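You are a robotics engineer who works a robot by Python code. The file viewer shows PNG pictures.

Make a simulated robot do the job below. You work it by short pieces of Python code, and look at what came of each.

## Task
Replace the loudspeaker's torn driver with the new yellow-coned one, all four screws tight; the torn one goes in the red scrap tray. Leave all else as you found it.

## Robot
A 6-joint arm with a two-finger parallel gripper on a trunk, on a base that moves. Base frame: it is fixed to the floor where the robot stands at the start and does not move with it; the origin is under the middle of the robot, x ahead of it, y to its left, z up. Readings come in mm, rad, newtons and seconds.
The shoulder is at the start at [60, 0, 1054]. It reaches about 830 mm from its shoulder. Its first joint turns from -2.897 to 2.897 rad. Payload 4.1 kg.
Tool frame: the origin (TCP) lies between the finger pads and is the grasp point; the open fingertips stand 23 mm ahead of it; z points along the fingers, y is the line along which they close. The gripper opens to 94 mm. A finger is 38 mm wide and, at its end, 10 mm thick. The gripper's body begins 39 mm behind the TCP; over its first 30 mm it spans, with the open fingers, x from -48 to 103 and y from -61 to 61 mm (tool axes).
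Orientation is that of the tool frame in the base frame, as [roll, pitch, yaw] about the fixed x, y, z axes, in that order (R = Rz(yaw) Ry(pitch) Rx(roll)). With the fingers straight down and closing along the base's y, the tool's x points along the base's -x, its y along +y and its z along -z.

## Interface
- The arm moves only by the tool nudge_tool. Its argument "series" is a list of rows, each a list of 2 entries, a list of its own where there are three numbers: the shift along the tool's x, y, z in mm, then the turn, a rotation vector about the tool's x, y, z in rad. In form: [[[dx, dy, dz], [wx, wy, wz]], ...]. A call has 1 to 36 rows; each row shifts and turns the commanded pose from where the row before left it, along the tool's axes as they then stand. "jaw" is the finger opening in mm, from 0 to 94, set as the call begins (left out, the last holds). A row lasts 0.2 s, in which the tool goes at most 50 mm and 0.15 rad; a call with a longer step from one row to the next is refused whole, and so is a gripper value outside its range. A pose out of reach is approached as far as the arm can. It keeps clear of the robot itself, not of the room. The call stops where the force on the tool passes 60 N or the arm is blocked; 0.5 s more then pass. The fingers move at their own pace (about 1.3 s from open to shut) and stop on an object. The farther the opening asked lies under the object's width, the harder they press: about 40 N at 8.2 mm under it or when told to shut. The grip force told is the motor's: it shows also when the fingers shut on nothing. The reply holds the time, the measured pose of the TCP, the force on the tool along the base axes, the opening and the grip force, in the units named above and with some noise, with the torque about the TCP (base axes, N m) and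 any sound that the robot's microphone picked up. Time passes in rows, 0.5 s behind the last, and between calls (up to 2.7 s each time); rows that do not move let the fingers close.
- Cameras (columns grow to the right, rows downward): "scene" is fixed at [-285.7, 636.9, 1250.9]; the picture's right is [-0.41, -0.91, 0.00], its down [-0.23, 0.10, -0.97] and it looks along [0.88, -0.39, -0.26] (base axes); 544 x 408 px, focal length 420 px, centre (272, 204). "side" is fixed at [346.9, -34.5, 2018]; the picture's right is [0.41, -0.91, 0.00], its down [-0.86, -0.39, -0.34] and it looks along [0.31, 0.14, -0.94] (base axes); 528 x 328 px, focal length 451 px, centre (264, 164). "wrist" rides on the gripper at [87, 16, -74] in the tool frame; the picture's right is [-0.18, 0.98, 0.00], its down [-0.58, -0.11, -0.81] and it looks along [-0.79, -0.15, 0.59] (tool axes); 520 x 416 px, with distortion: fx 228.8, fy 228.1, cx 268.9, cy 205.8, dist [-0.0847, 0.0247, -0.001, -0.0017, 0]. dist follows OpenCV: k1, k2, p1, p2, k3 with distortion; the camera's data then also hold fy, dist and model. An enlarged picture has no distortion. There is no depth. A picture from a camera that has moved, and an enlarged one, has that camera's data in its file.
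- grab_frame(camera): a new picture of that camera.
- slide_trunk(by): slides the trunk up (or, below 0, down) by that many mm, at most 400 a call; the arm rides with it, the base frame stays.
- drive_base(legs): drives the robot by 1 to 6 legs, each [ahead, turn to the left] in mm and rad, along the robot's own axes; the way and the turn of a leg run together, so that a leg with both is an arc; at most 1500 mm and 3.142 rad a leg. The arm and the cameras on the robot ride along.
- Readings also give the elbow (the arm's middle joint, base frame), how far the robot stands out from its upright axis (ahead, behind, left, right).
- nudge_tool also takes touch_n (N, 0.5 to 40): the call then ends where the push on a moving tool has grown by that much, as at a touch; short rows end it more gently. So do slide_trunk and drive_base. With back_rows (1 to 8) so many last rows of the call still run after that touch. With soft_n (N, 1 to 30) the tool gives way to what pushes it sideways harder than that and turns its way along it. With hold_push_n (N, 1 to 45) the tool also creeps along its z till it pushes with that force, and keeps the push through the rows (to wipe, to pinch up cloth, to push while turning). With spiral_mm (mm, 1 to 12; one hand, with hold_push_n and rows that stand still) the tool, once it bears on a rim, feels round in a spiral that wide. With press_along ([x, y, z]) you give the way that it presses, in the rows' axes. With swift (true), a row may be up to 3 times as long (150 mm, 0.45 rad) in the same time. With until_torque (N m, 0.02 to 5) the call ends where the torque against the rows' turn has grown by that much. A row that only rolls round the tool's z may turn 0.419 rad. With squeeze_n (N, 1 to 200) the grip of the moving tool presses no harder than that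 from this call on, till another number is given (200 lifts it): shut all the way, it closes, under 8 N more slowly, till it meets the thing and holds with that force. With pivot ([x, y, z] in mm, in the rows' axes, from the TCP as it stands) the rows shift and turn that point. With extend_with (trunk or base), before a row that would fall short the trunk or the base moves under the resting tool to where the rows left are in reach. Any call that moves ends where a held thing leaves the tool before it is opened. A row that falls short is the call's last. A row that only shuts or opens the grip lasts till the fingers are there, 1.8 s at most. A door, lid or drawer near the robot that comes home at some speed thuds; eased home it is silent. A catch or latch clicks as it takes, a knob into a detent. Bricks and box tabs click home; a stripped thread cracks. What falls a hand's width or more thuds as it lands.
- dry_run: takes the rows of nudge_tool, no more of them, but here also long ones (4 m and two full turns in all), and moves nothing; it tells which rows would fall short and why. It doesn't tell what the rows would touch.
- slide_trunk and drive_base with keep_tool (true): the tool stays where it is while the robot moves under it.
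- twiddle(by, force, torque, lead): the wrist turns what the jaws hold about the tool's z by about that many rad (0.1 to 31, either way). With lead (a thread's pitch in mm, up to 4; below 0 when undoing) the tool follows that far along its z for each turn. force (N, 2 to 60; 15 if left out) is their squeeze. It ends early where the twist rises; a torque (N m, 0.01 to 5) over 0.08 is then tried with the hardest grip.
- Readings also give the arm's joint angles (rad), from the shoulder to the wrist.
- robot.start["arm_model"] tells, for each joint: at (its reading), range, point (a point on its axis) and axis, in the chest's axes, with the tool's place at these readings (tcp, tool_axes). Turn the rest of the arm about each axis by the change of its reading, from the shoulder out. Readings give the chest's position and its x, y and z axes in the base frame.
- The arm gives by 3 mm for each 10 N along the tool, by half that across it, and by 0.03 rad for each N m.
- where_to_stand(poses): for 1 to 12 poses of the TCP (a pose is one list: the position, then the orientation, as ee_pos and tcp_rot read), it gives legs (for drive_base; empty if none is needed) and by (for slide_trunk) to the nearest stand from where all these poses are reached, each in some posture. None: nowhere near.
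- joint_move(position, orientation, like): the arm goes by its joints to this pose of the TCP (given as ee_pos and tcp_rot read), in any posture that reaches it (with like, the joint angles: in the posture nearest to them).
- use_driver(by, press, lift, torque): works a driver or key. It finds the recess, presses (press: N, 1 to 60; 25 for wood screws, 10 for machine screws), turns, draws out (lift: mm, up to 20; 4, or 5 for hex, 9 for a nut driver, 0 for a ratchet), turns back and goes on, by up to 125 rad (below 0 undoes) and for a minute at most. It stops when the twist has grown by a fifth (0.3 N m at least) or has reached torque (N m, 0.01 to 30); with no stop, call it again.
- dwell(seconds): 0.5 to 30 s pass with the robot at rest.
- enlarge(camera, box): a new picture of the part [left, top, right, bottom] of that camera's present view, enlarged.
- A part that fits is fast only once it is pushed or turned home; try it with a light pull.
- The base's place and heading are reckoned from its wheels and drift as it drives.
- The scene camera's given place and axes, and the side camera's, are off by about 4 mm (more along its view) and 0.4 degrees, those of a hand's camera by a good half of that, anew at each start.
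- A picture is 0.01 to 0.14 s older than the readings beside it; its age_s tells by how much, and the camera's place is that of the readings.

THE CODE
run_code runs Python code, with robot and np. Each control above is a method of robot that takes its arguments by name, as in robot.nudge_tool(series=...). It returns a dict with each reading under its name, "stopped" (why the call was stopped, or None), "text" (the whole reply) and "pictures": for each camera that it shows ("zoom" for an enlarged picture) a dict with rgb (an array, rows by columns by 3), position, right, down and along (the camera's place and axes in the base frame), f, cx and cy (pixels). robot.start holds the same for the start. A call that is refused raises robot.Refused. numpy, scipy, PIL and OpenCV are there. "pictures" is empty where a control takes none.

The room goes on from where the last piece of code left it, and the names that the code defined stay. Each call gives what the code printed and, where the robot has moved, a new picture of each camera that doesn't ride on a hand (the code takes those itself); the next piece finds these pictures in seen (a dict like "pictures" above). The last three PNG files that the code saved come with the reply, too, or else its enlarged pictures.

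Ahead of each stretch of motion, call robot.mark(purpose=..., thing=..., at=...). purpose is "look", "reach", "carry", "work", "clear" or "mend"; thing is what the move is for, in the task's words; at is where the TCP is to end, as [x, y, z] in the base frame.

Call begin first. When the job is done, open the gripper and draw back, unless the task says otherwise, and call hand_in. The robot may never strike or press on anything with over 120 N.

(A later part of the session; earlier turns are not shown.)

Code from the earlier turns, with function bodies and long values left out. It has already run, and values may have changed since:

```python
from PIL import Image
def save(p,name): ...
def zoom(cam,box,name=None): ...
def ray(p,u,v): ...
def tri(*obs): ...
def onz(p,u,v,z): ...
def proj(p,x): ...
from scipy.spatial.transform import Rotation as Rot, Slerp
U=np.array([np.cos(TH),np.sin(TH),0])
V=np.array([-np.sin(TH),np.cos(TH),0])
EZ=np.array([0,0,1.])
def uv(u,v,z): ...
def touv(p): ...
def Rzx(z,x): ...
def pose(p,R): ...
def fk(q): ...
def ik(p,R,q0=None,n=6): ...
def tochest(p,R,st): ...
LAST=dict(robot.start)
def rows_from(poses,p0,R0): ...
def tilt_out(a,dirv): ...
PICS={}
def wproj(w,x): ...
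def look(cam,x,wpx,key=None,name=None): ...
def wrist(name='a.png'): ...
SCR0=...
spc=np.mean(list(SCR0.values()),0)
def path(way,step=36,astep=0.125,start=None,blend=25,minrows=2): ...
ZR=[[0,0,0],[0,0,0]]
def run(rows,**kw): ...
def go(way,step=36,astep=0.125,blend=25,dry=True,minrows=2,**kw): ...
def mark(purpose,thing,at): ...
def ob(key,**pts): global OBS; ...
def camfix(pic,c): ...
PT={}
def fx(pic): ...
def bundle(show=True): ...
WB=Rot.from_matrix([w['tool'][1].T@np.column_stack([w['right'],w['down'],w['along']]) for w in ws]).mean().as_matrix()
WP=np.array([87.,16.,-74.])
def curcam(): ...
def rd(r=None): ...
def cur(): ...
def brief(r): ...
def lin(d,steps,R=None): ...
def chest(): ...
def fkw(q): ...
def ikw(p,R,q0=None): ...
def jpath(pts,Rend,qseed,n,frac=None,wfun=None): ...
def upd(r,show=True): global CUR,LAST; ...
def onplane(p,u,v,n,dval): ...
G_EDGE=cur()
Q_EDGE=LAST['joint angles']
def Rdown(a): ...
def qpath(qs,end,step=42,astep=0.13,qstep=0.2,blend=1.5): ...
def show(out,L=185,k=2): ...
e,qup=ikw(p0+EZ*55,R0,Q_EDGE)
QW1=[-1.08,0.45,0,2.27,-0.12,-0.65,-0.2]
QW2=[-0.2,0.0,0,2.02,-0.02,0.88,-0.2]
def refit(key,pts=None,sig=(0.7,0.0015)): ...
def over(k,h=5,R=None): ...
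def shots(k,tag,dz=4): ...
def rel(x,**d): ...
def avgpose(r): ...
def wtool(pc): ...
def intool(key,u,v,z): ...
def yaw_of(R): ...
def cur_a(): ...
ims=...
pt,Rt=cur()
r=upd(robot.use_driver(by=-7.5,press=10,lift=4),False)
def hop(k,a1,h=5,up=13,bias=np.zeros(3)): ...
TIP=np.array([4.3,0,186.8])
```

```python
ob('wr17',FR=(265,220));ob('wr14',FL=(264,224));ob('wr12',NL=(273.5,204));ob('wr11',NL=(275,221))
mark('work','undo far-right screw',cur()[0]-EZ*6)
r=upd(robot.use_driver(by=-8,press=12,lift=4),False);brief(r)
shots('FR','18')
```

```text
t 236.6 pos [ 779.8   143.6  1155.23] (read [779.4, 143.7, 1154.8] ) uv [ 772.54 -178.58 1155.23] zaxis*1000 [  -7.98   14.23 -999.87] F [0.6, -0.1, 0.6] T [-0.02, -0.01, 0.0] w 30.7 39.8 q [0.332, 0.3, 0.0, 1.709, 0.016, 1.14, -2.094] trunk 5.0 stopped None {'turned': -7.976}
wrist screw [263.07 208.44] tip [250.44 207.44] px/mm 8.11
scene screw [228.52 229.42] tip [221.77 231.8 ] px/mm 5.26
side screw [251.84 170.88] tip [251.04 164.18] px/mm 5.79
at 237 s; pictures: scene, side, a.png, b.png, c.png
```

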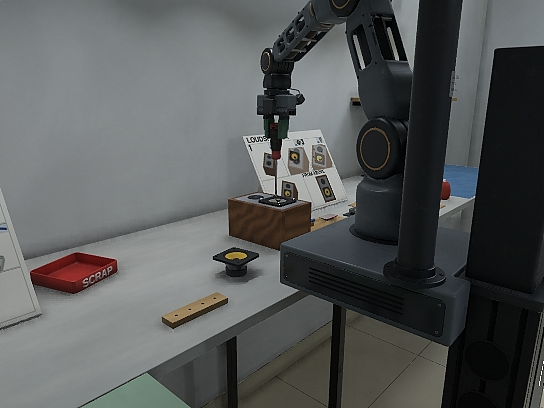

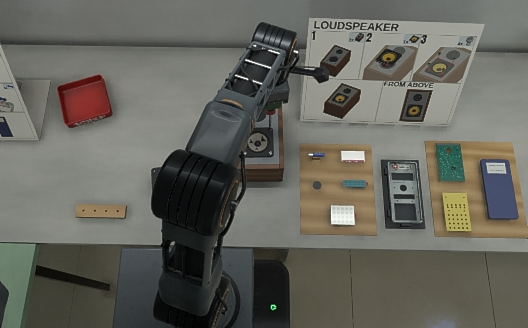

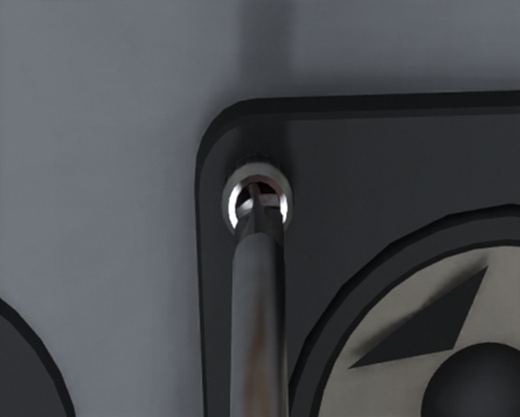

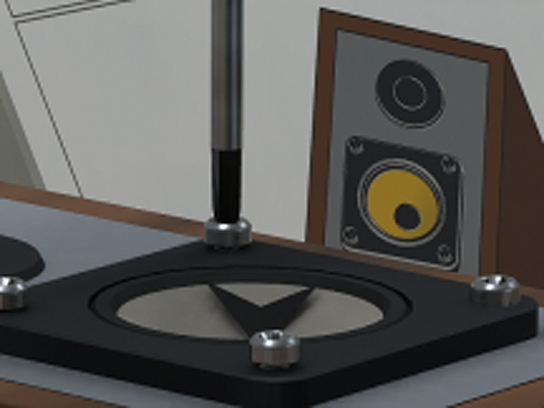

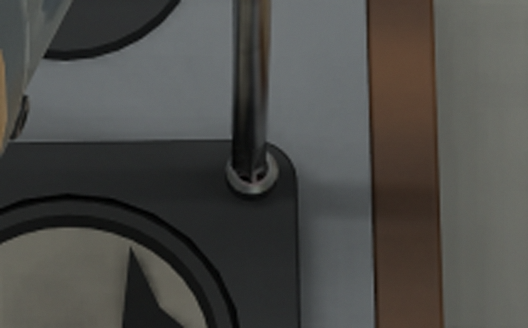

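```python
t_=intool('wr18',253,186,186.5);print(t_)
TIP=np.array([t_[0]-0.3,t_[1]-0.3,186.8])
mark('reach','near-right screw',over('NR',5.5,Rdown(0.3))[0])
hop('NR',0.3,h=5.5)
shots('NR','19')
```

```text
[  5.69   0.86 186.5 ]
t 239.7 pos [ 725.38  117.25 1161.22] (read [725.3, 117.0, 1161.0] ) uv [ 712.13 -181.1  1161.22] zaxis*1000 [   -1.61     1.64 -1000.  ] F [0.3, 0.0, -0.8] T [-0.02, -0.02, -0.01] w 30.7 40.5 q [0.382, 0.124, 0.0, 1.922, 0.002, 1.098, -0.67] trunk 5.0 stopped None {"joints allow a turn about the tool's z of": [3.665, -2.269]}
wrist screw [265.62 214.45] tip [267.68 221.43] px/mm 7.99
scene screw [238.31 240.44] tip [243.27 210.88] px/mm 5.44
side screw [244.92 170.78] tip [244.68 164.83] px/mm 5.74
at 240 s; pictures: scene, side, a.png, b.png, c.png
```

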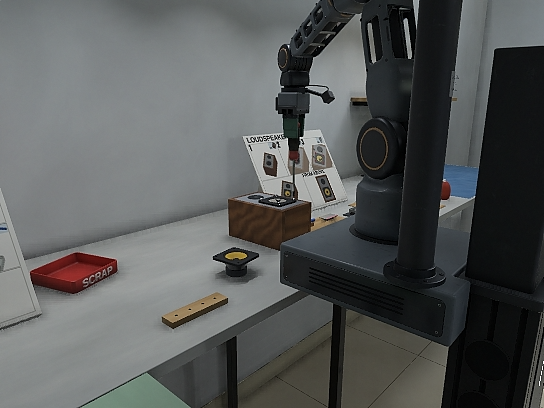

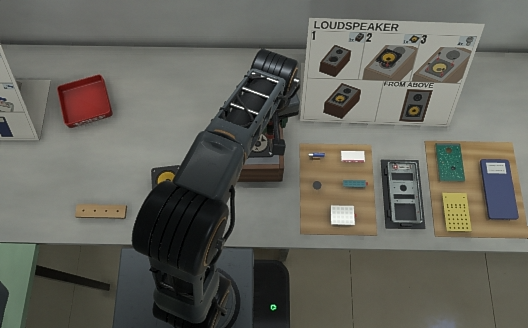

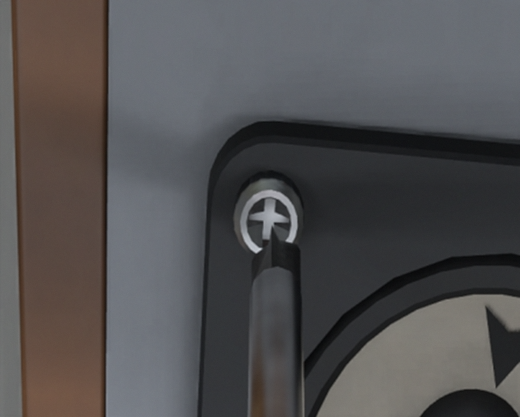

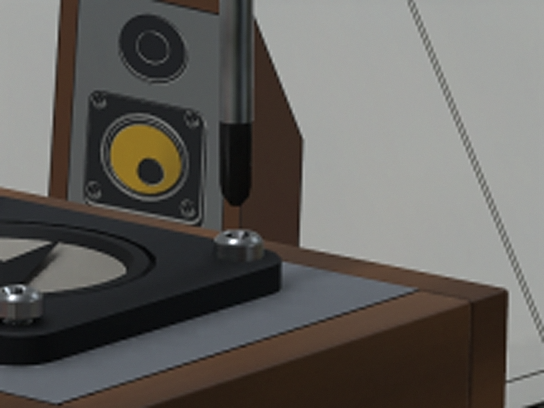

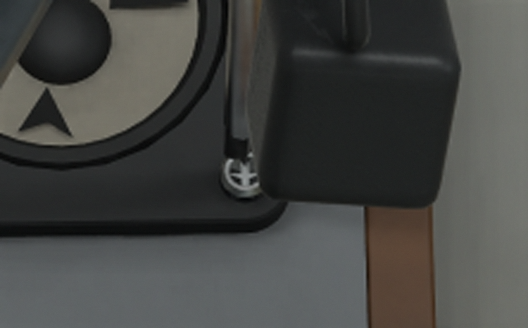

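```python
ob('wr19',NR=(269,222))
mark('work','undo near-right screw',cur()[0]-EZ*7)
r=upd(robot.use_driver(by=-8,press=12,lift=4),False);brief(r)
shots('NR','20')
```

```text
t 292.9 pos [ 721.64  114.97 1158.92] (read [721.7, 115.0, 1159.1] ) uv [ 707.79 -181.69 1158.92] zaxis*1000 [ -15.72   20.02 -999.68] F [0.1, 0.3, -0.8] T [0.01, 0.01, -0.02] w 30.7 39.9 q [0.396, 0.122, 0.0, 1.932, 0.023, 1.103, -2.45] trunk 5.0 stopped None {'turned': -1.937}
wrist screw [261.4  212.68] tip [256.04 219.07] px/mm 8.05
scene screw [238.31 240.44] tip [236.29 221.4 ] px/mm 5.44
side screw [244.92 170.78] tip [246.86 159.53] px/mm 5.74
at 293 s; pictures: scene, side, a.png, b.png, c.png
```

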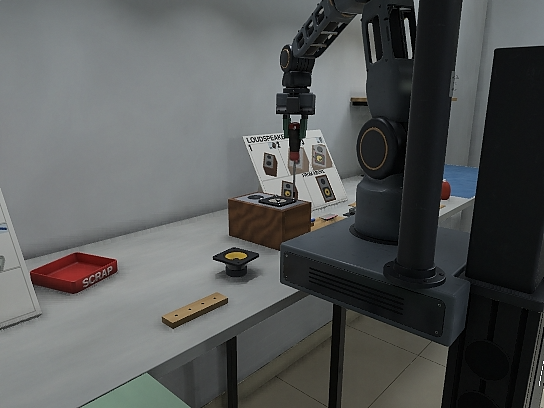

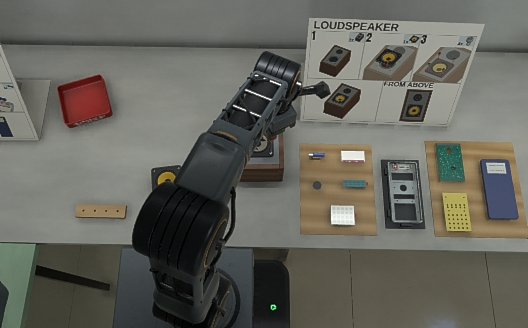

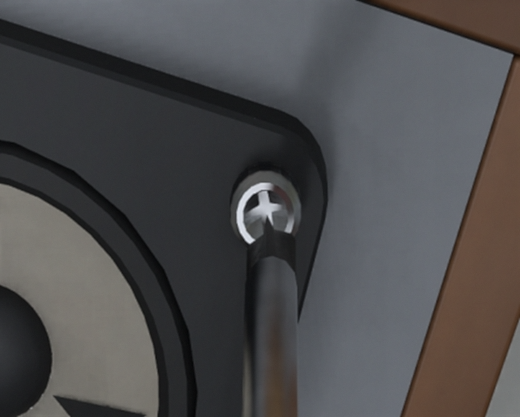

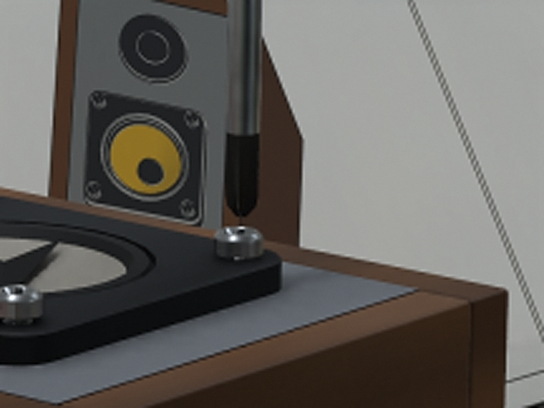

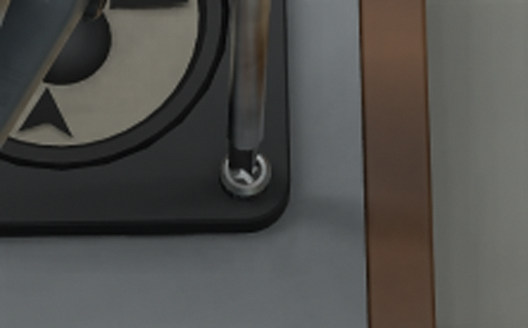

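```python
r=upd(robot.use_driver(by=-6.5,press=10,lift=4),False);brief(r)
shots('NR','21')
pt,Rt=cur();look('wrist',pt+Rt[:,2]*15,200,'w21h','c.png');
```

```text
t 312.0 pos [ 721.96  115.48 1155.47] (read [722.1, 115.8, 1155.6] ) uv [ 708.29 -181.36 1155.47] zaxis*1000 [  16.74   13.59 -999.77] F [0.6, 1.5, 0.2] T [-0.03, 0.0, 0.04] w 30.7 40.1 q [0.393, 0.11, 0.0, 1.957, 0.014, 1.058, -0.841] trunk 5.0 stopped None {'turned': -6.475}
wrist screw [258.62 213.34] tip [257.97 206.19] px/mm 8.14
scene screw [238.31 240.44] tip [242.25 240.97] px/mm 5.44
side screw [244.92 170.78] tip [246.46 174.64] px/mm 5.74
at 312 s; pictures: scene, side, a.png, b.png, c.png
```

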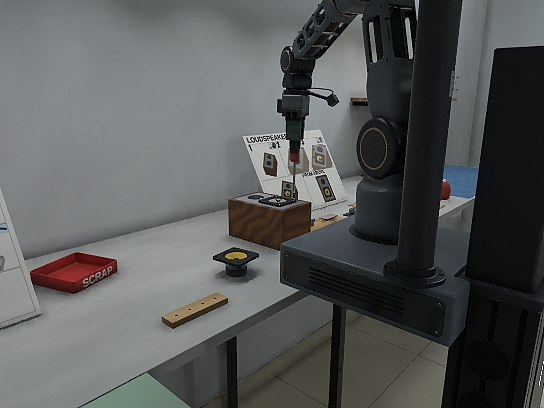

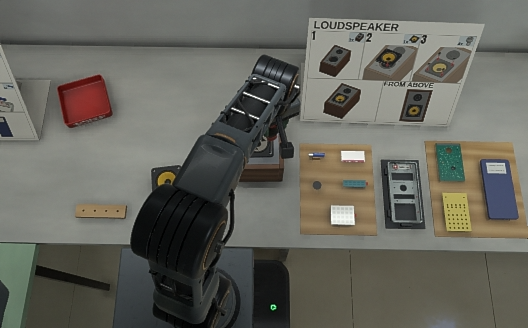

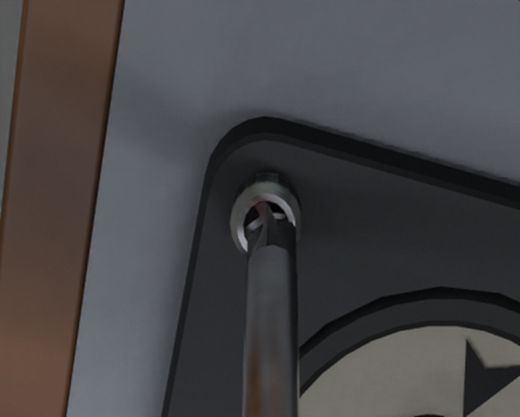

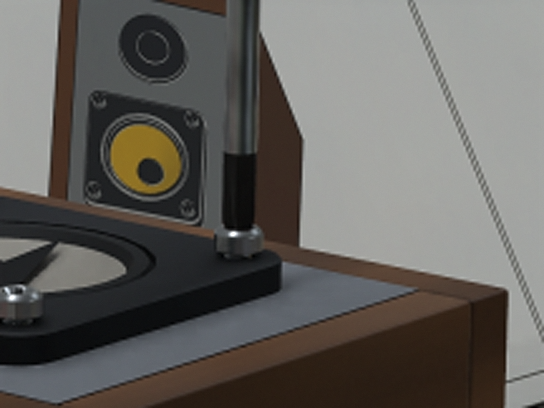

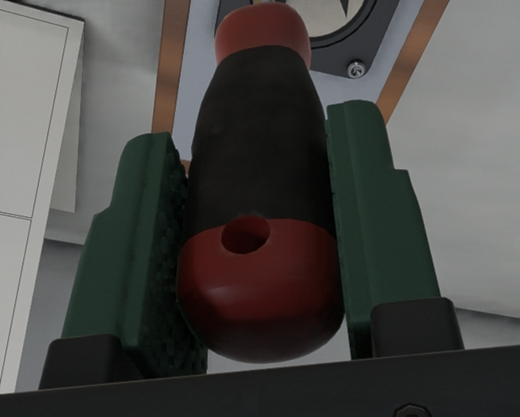

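```python
p0,R0=cur()
e,q1=ikw(p0+EZ*30,R0,LAST['joint angles'])
out=qpath([q1,QW2,QW1,qup,Q_EDGE],(G_EDGE[0]+EZ*7,G_EDGE[1]),blend=1.0)
show(out[:4],L=187,k=1);show(out[4:],L=187);rows=rows_from(out,*cur());t=robot.dry_run(series=rows)['text'];print(len(rows),t)
```

```text
tcp [ 708.52 -181.46 1163.73] tip [ 712.41 -180.37  976.77] cam [ 609.87 -210.96 1241.52] wrist [ 704.85 -182.49 1340.69]
tcp [ 711.6  -174.57 1176.56] tip [ 716.71 -174.1   989.63] cam [ 612.4  -203.7  1253.81] wrist [ 706.77 -175.01 1353.49]
tcp [ 720.82 -150.82 1183.31] tip [ 730.24 -152.06  996.55] cam [ 619.74 -178.86 1258.5 ] wrist [ 711.9  -149.65 1360.08]
tcp [ 732.37 -112.35 1183.35] tip [ 749.   -115.03  997.11] cam [ 628.3  -139.24 1254.77] wrist [ 716.64 -109.81 1359.63]
tcp [ 732.37 -112.35 1183.35] tip [ 749.   -115.03  997.11] cam [ 628.3  -139.24 1254.77] wrist [ 716.64 -109.81 1359.63]
tcp [ 740.05  -71.78 1182.51] tip [764.36 -74.29 997.11] cam [ 632.97  -98.21 1249.52] wrist [ 717.05  -69.39 1357.99]
tcp [ 742.89   10.42 1180.9 ] tip [782.43  13.24 998.15] cam [ 630.54  -17.34 1238.02] wrist [ 705.46    7.76 1353.87]
tcp [ 750.05   86.28 1158.46] tip [810.29 101.59 982.09] cam [ 635.48   44.29 1200.51] wrist [ 693.03   71.79 1325.4 ]
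tcp [ 751.3   161.92 1125.79] tip [831.37 198.34 960.77] cam [ 641.56   98.13 1149.12] wrist [ 675.51  127.46 1281.98]
tcp [ 731.65  236.95 1097.87] tip [822.86 300.81 947.63] cam [ 633.54  153.22 1102.29] wrist [ 645.32  176.51 1240.07]
tcp [ 692.37  305.64 1074.72] tip [784.55 400.04 942.22] cam [ 611.5   206.07 1060.43] wrist [ 605.11  216.28 1200.15]
tcp [ 636.11  363.03 1056.28] tip [718.85 487.63 944.04] cam [ 576.33  253.37 1023.76] wrist [ 557.78  245.1  1162.51]
tcp [ 569.73  405.59 1036.48] tip [634.13 556.79 947.25] cam [532.17 292.89 986.06] wrist [ 508.77  262.49 1120.94]
tcp [507.22 428.38 991.32] tip [549.2  599.99 930.02] cam [487.98 321.19 922.08] wrist [ 467.49  265.95 1049.33]
tcp [441.23 421.71 946.62] tip [458.23 605.38 915.9 ] cam [435.34 326.3  859.91] wrist [425.15 247.86 975.7 ]
tcp [400.06 402.19 902.12] tip [401.25 588.91 892.05] cam [399.47 316.86 805.3 ] wrist [398.93 225.45 911.65]
tcp [398.77 400.61 873.93] tip [399.59 587.36 864.39] cam [398.28 315.54 776.87] wrist [398.   223.84 882.97]
tcp [398.77 400.61 873.93] tip [399.59 587.36 864.39] cam [398.28 315.54 776.87] wrist [398.   223.84 882.97]
27 every row is in reach
at 312 s; pictures: scene, side
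```

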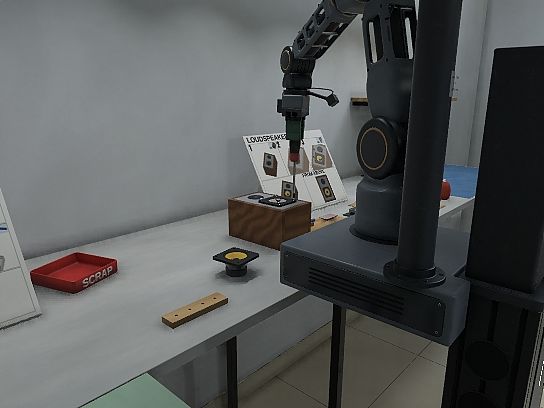

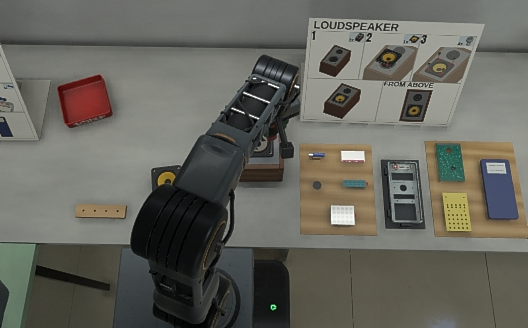

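```python
Rlay=Rot.from_rotvec(U*np.radians(0.8)).as_matrix()@G_EDGE[1];print(touv(Rlay[:,2])*1000)
out=qpath([q1,QW2,QW1,qup,Q_EDGE],(G_EDGE[0]+EZ*7,Rlay),blend=1.0)
out=[(p0+EZ*3,R0)]+out
mark('carry','screwdriver to the table edge',G_EDGE[0])
r=run(rows_from(out,*cur()))
if not r['stopped']:
    d=G_EDGE[0]-cur()[0];d[2]=0
    run(lin(d-EZ*2,[1])+lin(-EZ,[1.5]+[0.8]*9),touch_n=2.5)
z=look('wrist',uv(401,400,860),170,'w22','a.png')
z=look('scene',uv(401,440,866),110,'c22','b.png')
```

```text
[  4.35 999.3  -37.1 ]
t 317.9 pos [204.42 527.92 872.09] (read [204.5, 527.7, 872.4] ) uv [397.62 402.97 872.09] zaxis*1000 [-393.86  918.64  -31.16] F [-0.3, 1.1, 7.4] T [0.03, 0.18, 0.0] w 30.7 39.6 q [-1.382, 1.265, 0.0, 2.1, -0.178, -1.759, -0.192] trunk 5.0 stopped None {"joints allow a turn about the tool's z of": [3.142, -2.793]}
t 318.8 pos [204.37 527.5  872.18] (read [204.4, 527.7, 872.3] ) uv [397.4  402.6  872.18] zaxis*1000 [-393.65  918.81  -28.79] F [0.3, -1.0, 0.8] T [-0.05, 0.04, 0.04] w 30.7 39.7 q [-1.384, 1.265, 0.0, 2.101, -0.178, -1.763, -0.19] trunk 5.0 stopped stopped in row 2: the force on the tool changed by as much as was asked; the commanded pose now lies on the row's line, as far along as the tool got {"joints allow a turn about the tool's z of": [3.142, -2.793], 'stopped in row 2': "the force on the tool changed by as much as was asked; the commanded pose now lies on the row's line, as far along as the tool got"}
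at 319 s; pictures: scene, side, a.png, b.png
```

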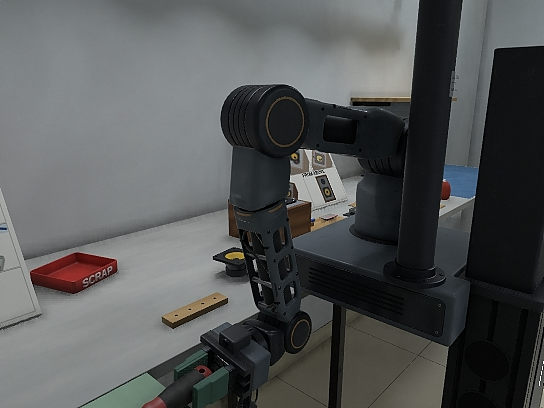

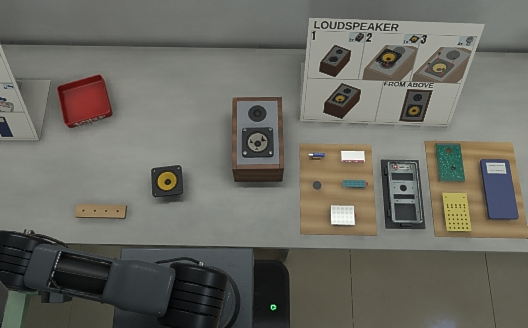

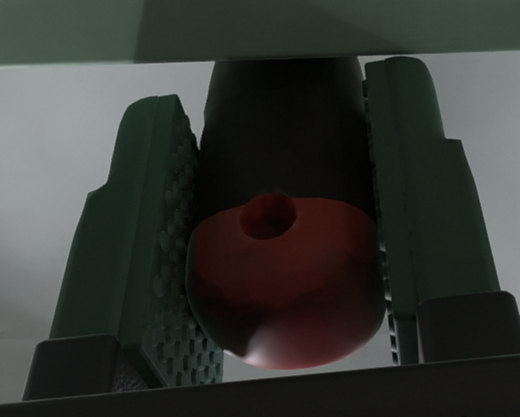

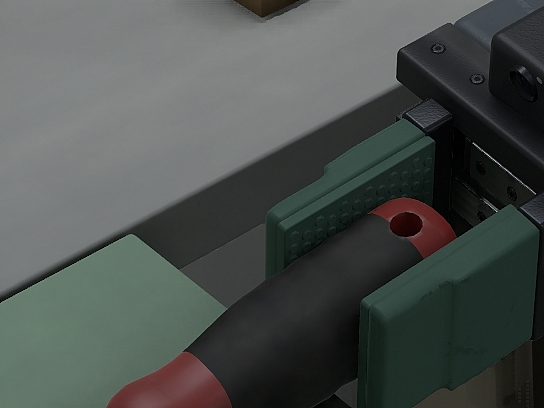

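```python
run(lin(-V*2.6+U*0.8+EZ*0.5,[.5,.5])+lin(-EZ,[1.2,1.2]+[0.8]*8),touch_n=3)
z=look('wrist',uv(401,400,860),170,'w23','a.png')
z=look('scene',uv(401,440,866),110,'c23','b.png')
```

```text
t 319.8 pos [205.07 527.76 871.89] (read [205.0, 527.8, 871.4] ) uv [398.15 402.56 871.89] zaxis*1000 [-393.42  918.78  -32.56] F [1.5, 0.1, -1.7] T [-0.05, -0.03, -0.03] w 30.7 40.4 q [-1.382, 1.265, 0.0, 2.103, -0.18, -1.761, -0.192] trunk 5.0 stopped stopped in row 2: the force on the tool changed by as much as was asked; the commanded pose now lies on the row's line, as far along as the tool got {"joints allow a turn about the tool's z of": [3.142, -2.793], 'stopped in row 2': "the force on the tool changed by as much as was asked; the commanded pose now lies on the row's line, as far along as the tool got"}
at 320 s; pictures: scene, side, a.png, b.png
```

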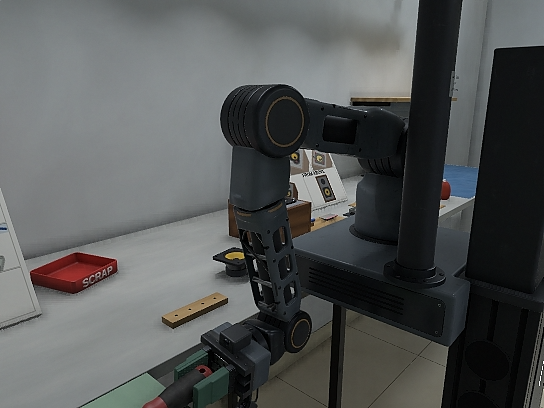

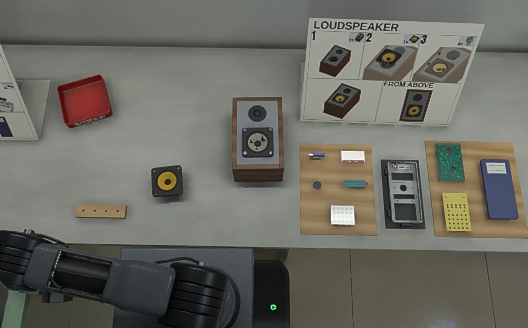

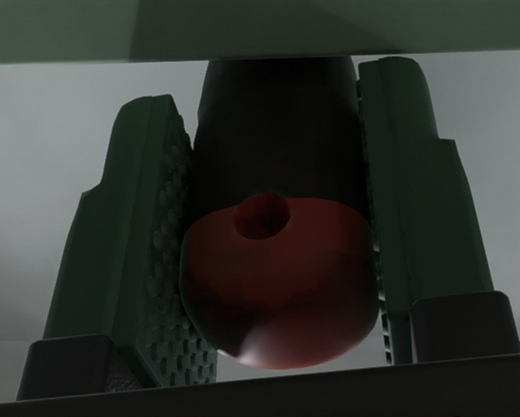

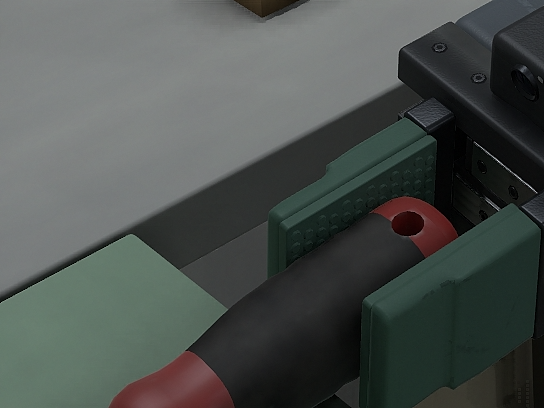

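```python
run(lin(EZ*1.2-V*0.6,[1])+lin(-V*1.8,[1])+lin(-EZ*1.2,[1]))
run(lin(-EZ,[1.2,1.2]+[0.8]*7),touch_n=3.5)
z=look('wrist',uv(401,400,860),170,'w23','a.png')
z=look('scene',uv(401,440,866),110,'c23','b.png')
```

```text
t 320.7 pos [206.02 526.31 871.85] (read [206.4, 527.0, 872.2] ) uv [398.45 400.85 871.85] zaxis*1000 [-394.29  918.47  -30.87] F [0.3, 0.3, -0.3] T [-0.02, 0.0, 0.06] w 30.7 39.9 q [-1.379, 1.267, 0.0, 2.107, -0.183, -1.768, -0.194] trunk 5.0 stopped None {"joints allow a turn about the tool's z of": [3.142, -2.793]}
t 323.1 pos [205.02 525.18 866.73] (read [204.6, 525.4, 867.6] ) uv [397.08 400.22 866.73] zaxis*1000 [-393.7   918.73  -30.49] F [0.1, -0.1, -0.2] T [-0.02, -0.05, -0.02] w 30.7 40.1 q [-1.382, 1.285, 0.0, 2.093, -0.18, -1.772, -0.194] trunk 5.0 stopped stopped in row 9: the force on the tool changed by as much as was asked; the commanded pose now lies on the row's line, as far along as the tool got {"joints allow a turn about the tool's z of": [3.142, -2.793], 'stopped in row 9': "the force on the tool changed by as much as was asked; the commanded pose now lies on the row's line, as far along as the tool got"}
at 323 s; pictures: scene, side, a.png, b.png
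```

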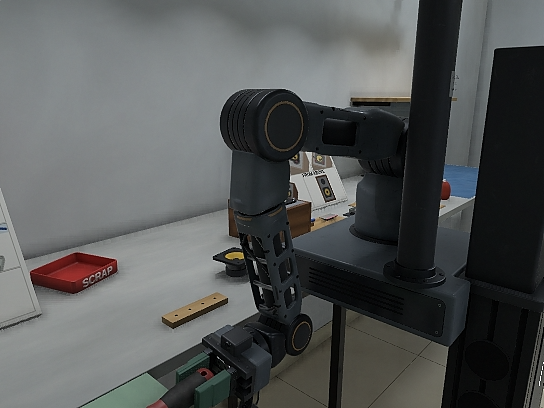

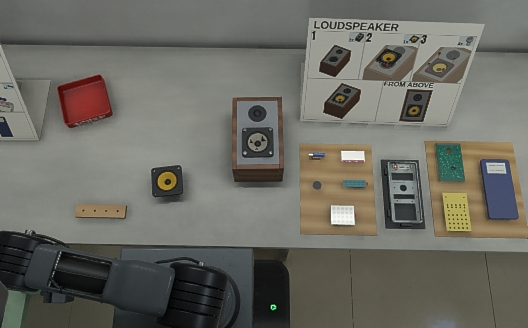

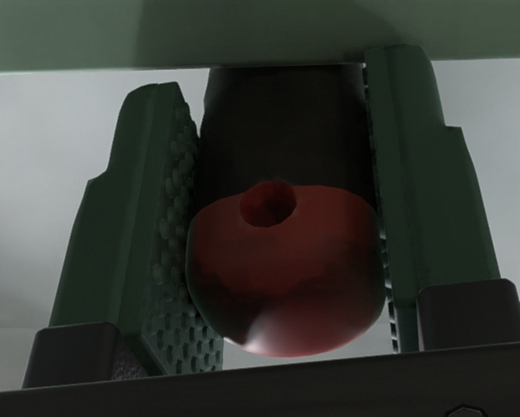

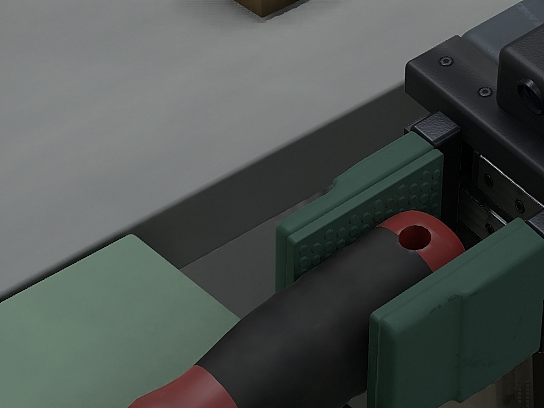

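```python
G_EDGE2=cur();Q_EDGE2=LAST['joint angles']
mark('clear','screwdriver',G_EDGE2[0])
run([ZR],jaw=48)
z=look('wrist',uv(401,400,860),170,'w24','a.png')
z=look('scene',uv(401,440,866),110,'c24','b.png')
z=look('side',spc,60,'s24','c.png');z=look('scene',spc,60,'c24s')
p0,R0=cur();e,qup=ikw(p0+EZ*55-V*4,R0,Q_EDGE)
A_S=-0.85
tgt=PT['NL']+EZ*(23+16)
print(ikw(tgt,Rdown(A_S),[0.2,0.5,0,2,0,.6,0.6]),ikw(uv(700,30,1040),Rdown(A_S+.3),[0.2,0.5,0,2,0,.6,0.6]))
```

```text
t 323.8 pos [205.02 525.3  866.7 ] (read [204.4, 525.6, 867.5] ) uv [397.13 400.33 866.7 ] zaxis*1000 [-393.07  918.99  -30.74] F [-0.3, -0.3, 0.7] T [-0.03, 0.02, -0.01] w 47.6 0.0 q [-1.382, 1.285, 0.0, 2.093, -0.178, -1.772, -0.194] trunk 5.0 stopped None {'mean force': [0.25, -0.14, -0.15], "joints allow a turn about the tool's z of": [3.142, -2.793]}
(0.0, array([0.23, 0.34, 0.  , 2.17, 0.  , 0.63, 0.63])) (0.0, array([-0.18,  0.25,  0.  ,  2.19,  0.  ,  0.71,  0.74]))
at 324 s; pictures: scene, side, a.png, b.png, c.png
```

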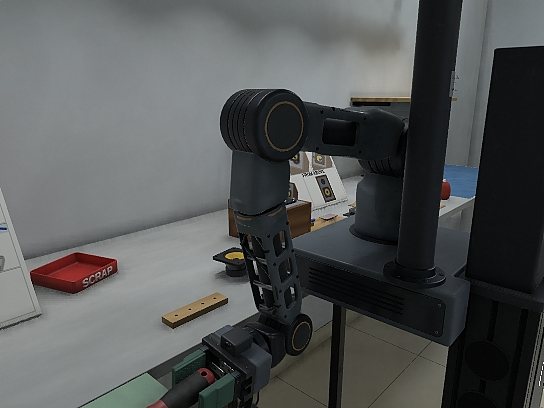

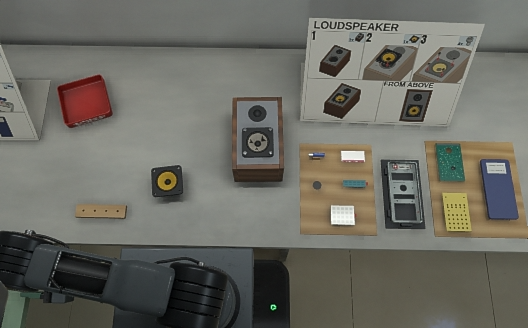

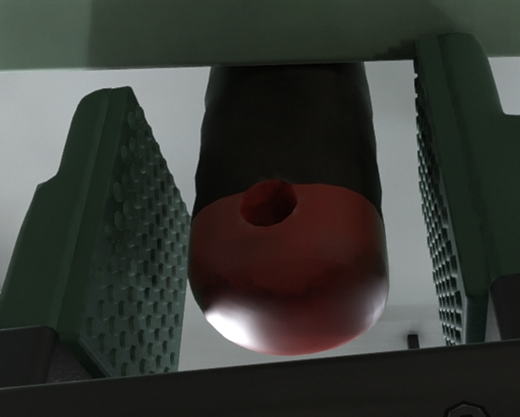

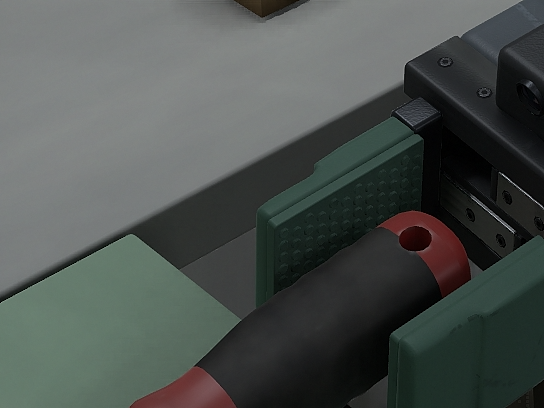

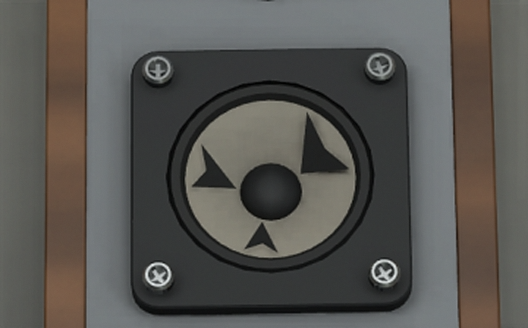

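```python
e,qup2=ikw(p0-R0[:,0]*60-V*6,R0,Q_EDGE)
QW1b=[-1.05,0.55,0,2.27,-0.12,-0.6,0.05];QW2b=[-0.15,0.27,0,2.17,-0.01,0.56,0.5]
out=qpath([qup2,QW1b,QW2b,[0.23,0.34,0,2.17,0,0.63,0.63]],(tgt,Rdown(A_S)),blend=1.0)
show(out[:5],L=23,k=1);show(out[5:],L=23);rows=rows_from(out,*cur());t=robot.dry_run(series=rows)['text'];print(len(rows),t)
```

```text
tcp [396.02 400.49 874.74] tip [396.14 423.48 874.03] cam [394.87 317.41 775.98] wrist [395.13 223.57 880.19]
tcp [393.09 399.92 894.88] tip [393.2  422.9  894.17] cam [391.95 316.84 796.12] wrist [392.19 223.   900.33]
tcp [398.83 402.76 916.54] tip [399.36 425.71 915.12] cam [395.37 316.71 820.42] wrist [394.77 226.14 927.48]
tcp [418.91 409.61 931.81] tip [420.46 432.35 928.67] cam [409.21 317.02 842.43] wrist [406.99 234.67 955.91]
tcp [449.99 416.38 939.28] tip [452.94 438.53 933.86] cam [430.69 316.45 859.93] wrist [427.33 245.88 981.06]
tcp [449.99 416.38 939.28] tip [452.94 438.53 933.86] cam [430.69 316.45 859.93] wrist [427.33 245.88 981.06]
tcp [480.89 417.09 948.15] tip [485.16 438.37 940.53] cam [451.11 311.99 879.43] wrist [ 448.01  253.35 1006.78]
tcp [538.57 402.   969.81] tip [545.09 420.76 958.2 ] cam [486.67 293.28 923.55] wrist [ 488.39  257.7  1059.18]
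tcp [592.62 367.55 985.98] tip [600.91 383.2  971.3 ] cam [517.67 265.65 960.38] wrist [ 528.84  247.13 1098.94]
tcp [645.54 320.23 988.4 ] tip [655.14 332.71 971.65] cam [548.75 235.32 979.45] wrist [ 571.62  224.12 1117.35]
tcp [687.13 265.63 992.58] tip [697.1  274.9  974.05] cam [ 574.28  203.44 1000.03] wrist [ 610.39  194.25 1135.22]
tcp [716.45 206.64 999.25] tip [725.86 212.9  979.22] cam [ 594.69  170.85 1022.7 ] wrist [ 643.99  158.48 1153.39]
tcp [ 733.54  145.91 1008.49] tip [741.59 149.58 987.26] cam [ 610.69  138.06 1047.23] wrist [ 671.62  117.69 1171.88]
tcp [ 738.94   85.86 1020.38] tip [744.97  87.55 998.24] cam [ 622.9   105.29 1073.42] wrist [ 692.58   72.82 1190.7 ]
tcp [ 734.68   27.26 1032.23] tip [ 738.33   27.74 1009.53] cam [ 632.64   71.42 1097.78] wrist [ 706.55   23.62 1206.95]
tcp [ 727.98  -38.1  1024.55] tip [ 729.89  -38.18 1001.63] cam [ 644.54   27.83 1097.66] wrist [ 713.29  -37.53 1200.94]
tcp [ 713.77  -96.51 1012.49] tip [714.29 -96.61 989.5 ] cam [ 650.92  -15.33 1090.7 ] wrist [ 709.73  -95.69 1189.44]
tcp [ 705.74 -118.04 1007.97] tip [ 705.74 -118.04  984.97] cam [ 651.76  -32.35 1087.97] wrist [ 705.74 -118.04 1184.97]
tcp [ 705.74 -118.04 1007.97] tip [ 705.74 -118.04  984.97] cam [ 651.76  -32.35 1087.97] wrist [ 705.74 -118.04 1184.97]
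28 every row is in reach
at 324 s; pictures: scene, side
```

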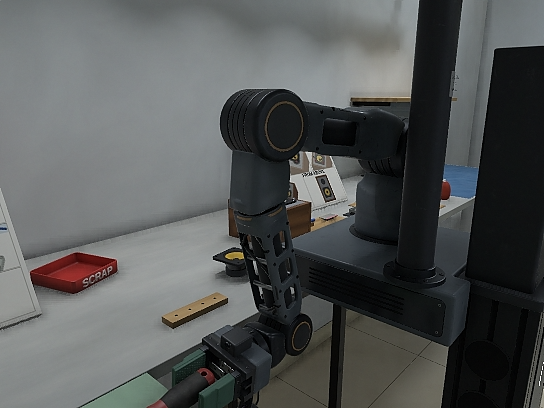

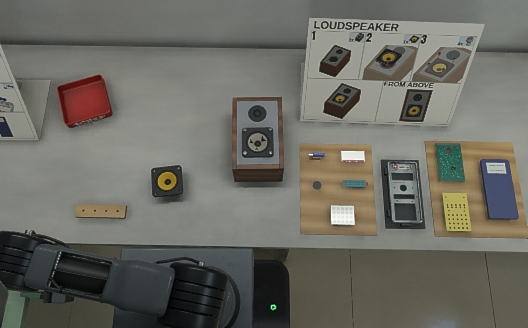

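```python
out[0]=(out[0][0]-V*3,out[0][1]);out[1]=(out[1][0]-V*4,out[1][1]);out[2]=(out[2][0]-V*3,out[2][1])
rows=rows_from(out,*cur())
mark('reach','near-left screw',PT['NL']+EZ*21)
run(rows,jaw=54)
z=look('wrist',PT['NL']+uv(10,-10,0),200,'w25','a.png')
z=look('scene',PT['NL']+EZ*10,50,'c25','b.png')
z=look('scene',uv(401,440,866),110,'c25e','c.png')
print({k:proj(fx('w25'),PT[k]+EZ) for k in SCR0})
```

```text
t 329.9 pos [ 695.53  172.61 1006.81] (read [696.0, 172.3, 1007.4] ) uv [ 706.78 -118.43 1006.81] zaxis*1000 [  -3.25   -0.9  -999.99] F [0.8, 0.2, 0.4] T [-0.01, 0.01, -0.01] w 54.0 0.0 q [0.227, 0.349, 0.0, 2.168, 0.0, 0.628, 0.63] trunk 5.0 stopped None {"joints allow a turn about the tool's z of": [2.269, -3.665]}
{'FL': array([446.81, 265.85]), 'FR': array([315.94, 372.06]), 'NR': array([149.69, 318.42]), 'NL': array([247.81, 176.82])}
at 330 s; pictures: scene, side, a.png, b.png, c.png
```

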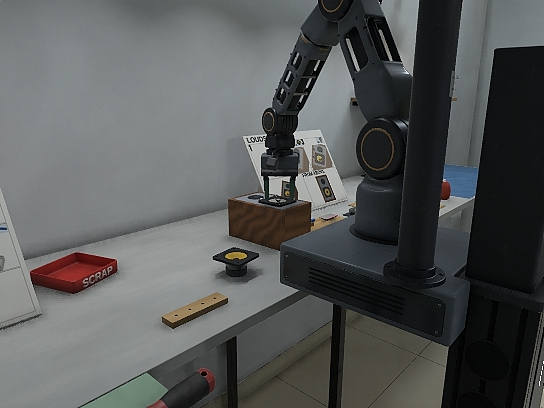

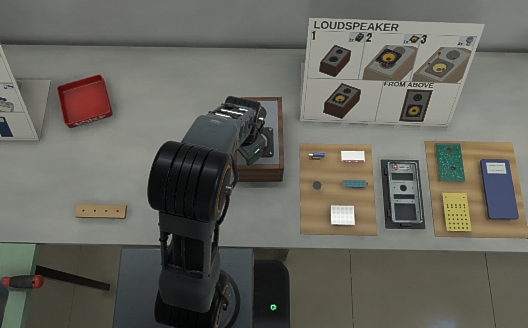

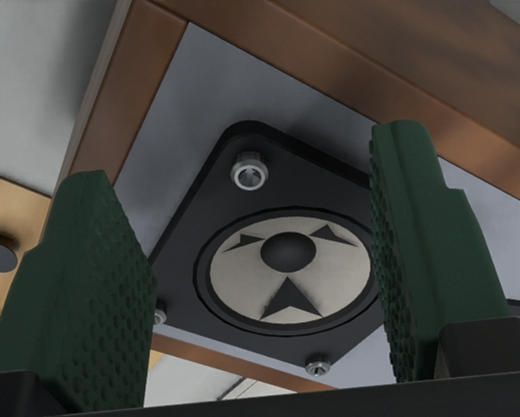

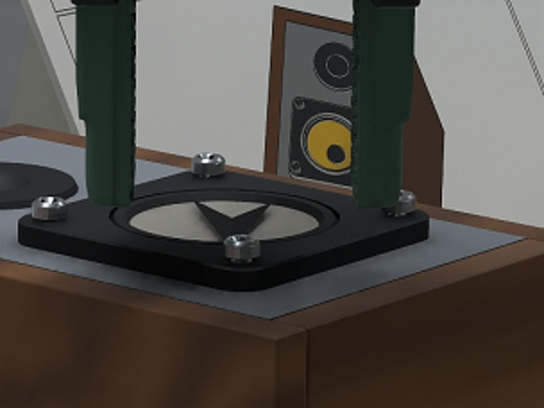

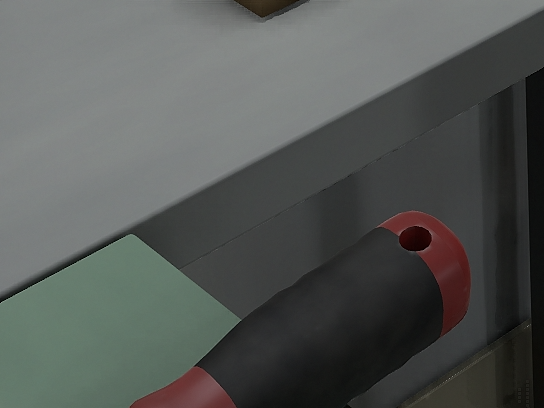

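```python
def settool(pc,pt,Rt):
    pc['tool']=(pt,Rt);pc['position']=pt+Rt@WP;B=Rt@WB;pc['right'],pc['down'],pc['along']=B.T
for k,pc in PICS.items():
    if pc['cam']=='wrist' and not pc.get('done'):
        a=wtool(pc);b=pc['tool']
        if k.startswith(('w1_','w2_')): b=((a[0]+b[0])/2,Rot.from_matrix([a[1],b[1]]).mean().as_matrix())
        settool(pc,*b);pc['done']=True
_look=look
def look(cam,x,wpx,key=None,name=None):
    z=_look(cam,x,wpx,key,name)
    if cam=='wrist': settool(z,*cur());z['done']=True
    return z
z=look('wrist',PT['NL'],60,'w25b','a.png');r_=PT['NL']-z['position'];print(z['f']/(r_@z['along']),proj(fx(z),PT['NL']+EZ*1.4))
z=look('scene',PT['NL']+EZ*8,34,'c25b','b.png');r_=PT['NL']-z['position'];print(z['f']/(r_@z['along']))
pt,Rt=cur();print([proj(fx(z),pt+Rt@np.array(t)) for t in ([19,27,23],[19,37,23],[19,-27,23],[19,-37,23])],proj(fx(z),PT['NL']),proj(fx(z),PT['NL']+Rt[:,1]*4))
```

```text
14.173341230455161 [263.65 232.33]
5.998909223285019
[array([ 59.56, 200.61]), array([ -1.72, 200.19]), array([390.71, 202.87]), array([452.08, 203.29])] [226.82 262.19] [202.76 262.02]
at 330 s; pictures: a.png, b.png
```

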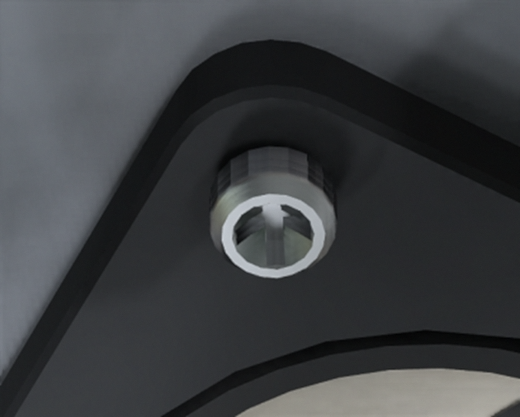

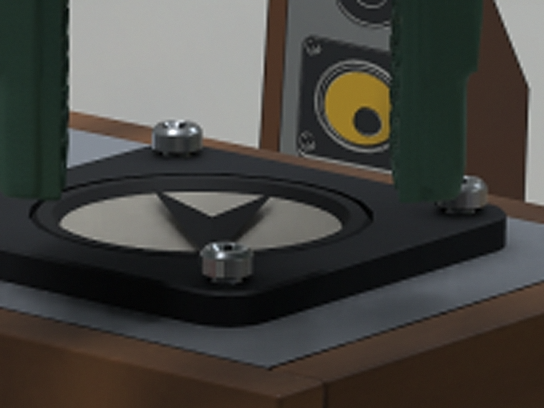

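```python
def seen_at(key,u,v,z):
    x=onz(fx(key),u,v,z);pt,Rt=PICS[key]['tool'];print('seen at',x,'in tool',Rt.T@(x-pt));return x
x=seen_at('w25b',273,236,970.4);print(PT['NL'])
ZFL=965.3
def down_to(xy,ztip,a,jaw=None,step=7,**kw):
    if jaw is not None: kw['jaw']=jaw
    p0,R0=cur();p1=np.r_[xy[:2],ztip+23];R1=Rdown(a);D=np.linalg.norm(p1-p0)
    n=max(2,int(np.ceil(D/step*1.5))+1);s=np.linspace(0,1,n+1)[1:];s=1-(1-s)**1.8;sl=Slerp([0,1],Rot.from_matrix([R0,R1]))
    return run(rows_from([(p0+(p1-p0)*k,sl(k).as_matrix()) for k in s],p0,R0),**kw)
def gshots(x,tag):
    z=look('wrist',x,110,'w'+tag,'a.png')
    z=look('scene',x+EZ*5,34,'c'+tag,'b.png')
    pt,Rt=cur();print('axis at tips in wrist',proj(fx('w'+tag),pt+Rt[:,2]*23),'at -4',proj(fx('w'+tag),pt+Rt[:,2]*19),'scene near tip mid',proj(fx(z),pt+Rt@[19,0,23]),'x',proj(fx(z),x))
down_to((x+PT['NL'])/2,ZFL+2.2,A_S,jaw=18)
gshots(PT['NL']+EZ*1.4,'26')
```

```text
seen at [695.05 172.92 970.4 ] in tool [ 0.47  0.15 36.41]
[694.43 172.56 968.97]
t 331.3 pos [694.39 172.7  990.43] (read [694.9, 172.2, 990.8] ) uv [ 705.76 -117.9   990.43] zaxis*1000 [  -4.1    -0.45 -999.99] F [-0.1, 0.5, -0.5] T [0.0, -0.01, -0.01] w 17.7 0.1 q [0.227, 0.389, 0.0, 2.175, 0.0, 0.583, 0.632] trunk 5.0 stopped None {"joints allow a turn about the tool's z of": [2.269, -3.665]}
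axis at tips in wrist [266.71 196.12] at -4 [266.9  219.29] scene near tip mid [227.46 290.76] x [227.8  245.26]
at 331 s; pictures: scene, side, a.png, b.png
```

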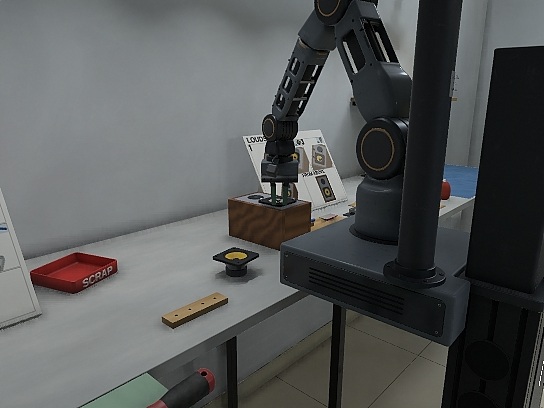

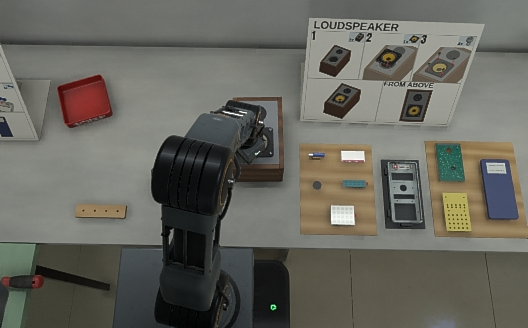

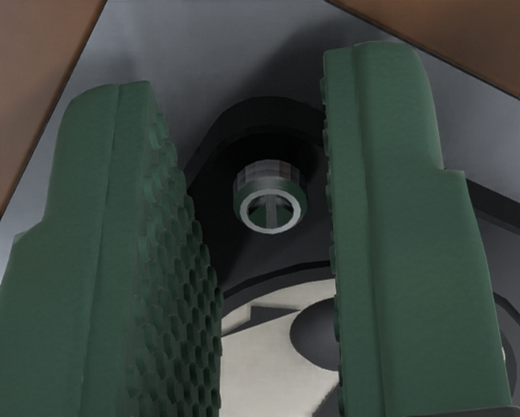

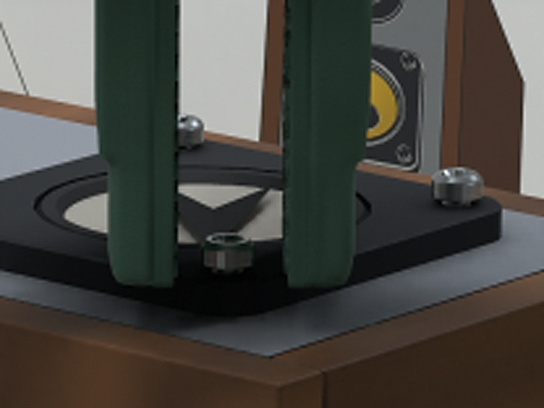

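```python
mark('work','spin out near-left screw',cur()[0]+EZ*4)
r=upd(robot.twiddle(by=-31,force=15,lead=-0.8),False);brief(r)
gshots(PT['NL']+EZ*4,'27')
```

```text
t 358.9 pos [694.55 173.58 995.29] (read [694.9, 174.4, 995.2] ) uv [ 706.26 -117.15  995.29] zaxis*1000 [  -6.1     3.61 -999.97] F [-0.1, 0.0, 1.2] T [0.01, 0.0, -0.01] w 7.8 26.4 q [0.227, 0.377, 0.0, 2.171, 0.007, 0.599, -2.7] trunk 5.0 stopped it has come off its thread and is still held {'fingers rolled': -12.741, 'strokes': 5}
axis at tips in wrist [267.   215.11] at -4 [267.19 238.27] scene near tip mid [201.71 224.16] x [227.95 246.09]
at 359 s; pictures: scene, side, a.png, b.png
```

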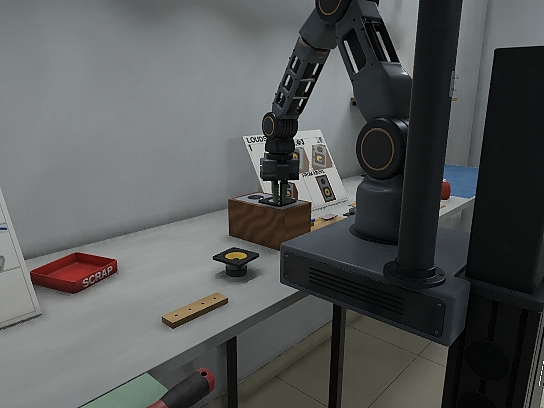

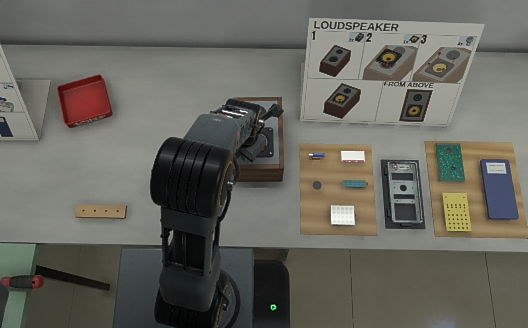

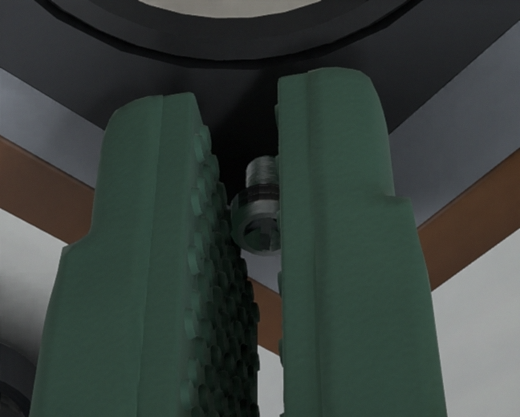

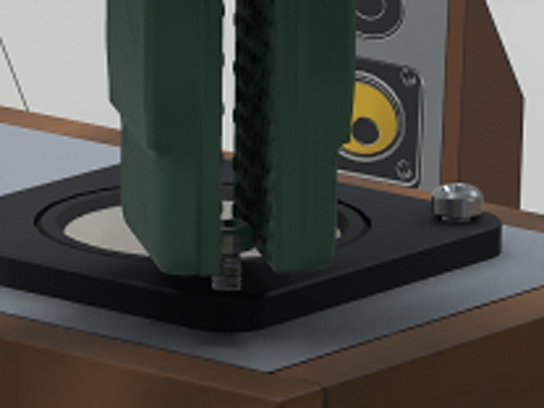

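```python
A_H=2.49
def to_strip(h,ztcp=903,a=A_H):
    p0,R0=cur();a0=cur_a();t=np.r_[PT[h][:2],ztcp];u0=touv(p0);ut=touv(t)
    return go([(p0+EZ*9,R0),(p0+EZ*24,R0),(uv(u0[0]*.7+ut[0]*.3,-30,1022),Rdown(a0*.6+a*.4)),(uv(ut[0]+12,ut[1]-40,955),Rdown(a)),(t+EZ*14,Rdown(a)),(t,Rdown(a))],blend=16)
mark('carry','near-left screw to the strip',PT['h4']+EZ*24)
to_strip('h4')
gshots(PT['h4']+EZ*5,'28');print(proj(fx('w28'),PT['h4']),proj(fx('c28'),PT['h4']))
z=look('side',PT['h4']+EZ*5,40,'s28','c.png');print(proj(fx('s28'),PT['h4']))
```

```text
t 362.1 pos [444.   430.58 903.02] (read [444.8, 430.4, 902.9] ) uv [578.68 218.33 903.02] zaxis*1000 [    1.39    -1.02 -1000.  ] F [-1.0, -1.1, 0.4] T [-0.01, 0.01, -0.01] w 7.8 26.1 q [-0.833, 0.609, 0.0, 2.225, -0.007, 0.307, -1.644] trunk 5.0 stopped None {"joints allow a turn about the tool's z of": [4.538, -1.396]}
axis at tips in wrist [261.91 300.16] at -4 [262.1  323.06] scene near tip mid [214.9  103.17] x [235.32 258.09]
[268.28 202.66] [236.51 295.38]
[259.89 172.54]
at 362 s; pictures: scene, side, a.png, b.png, c.png
```

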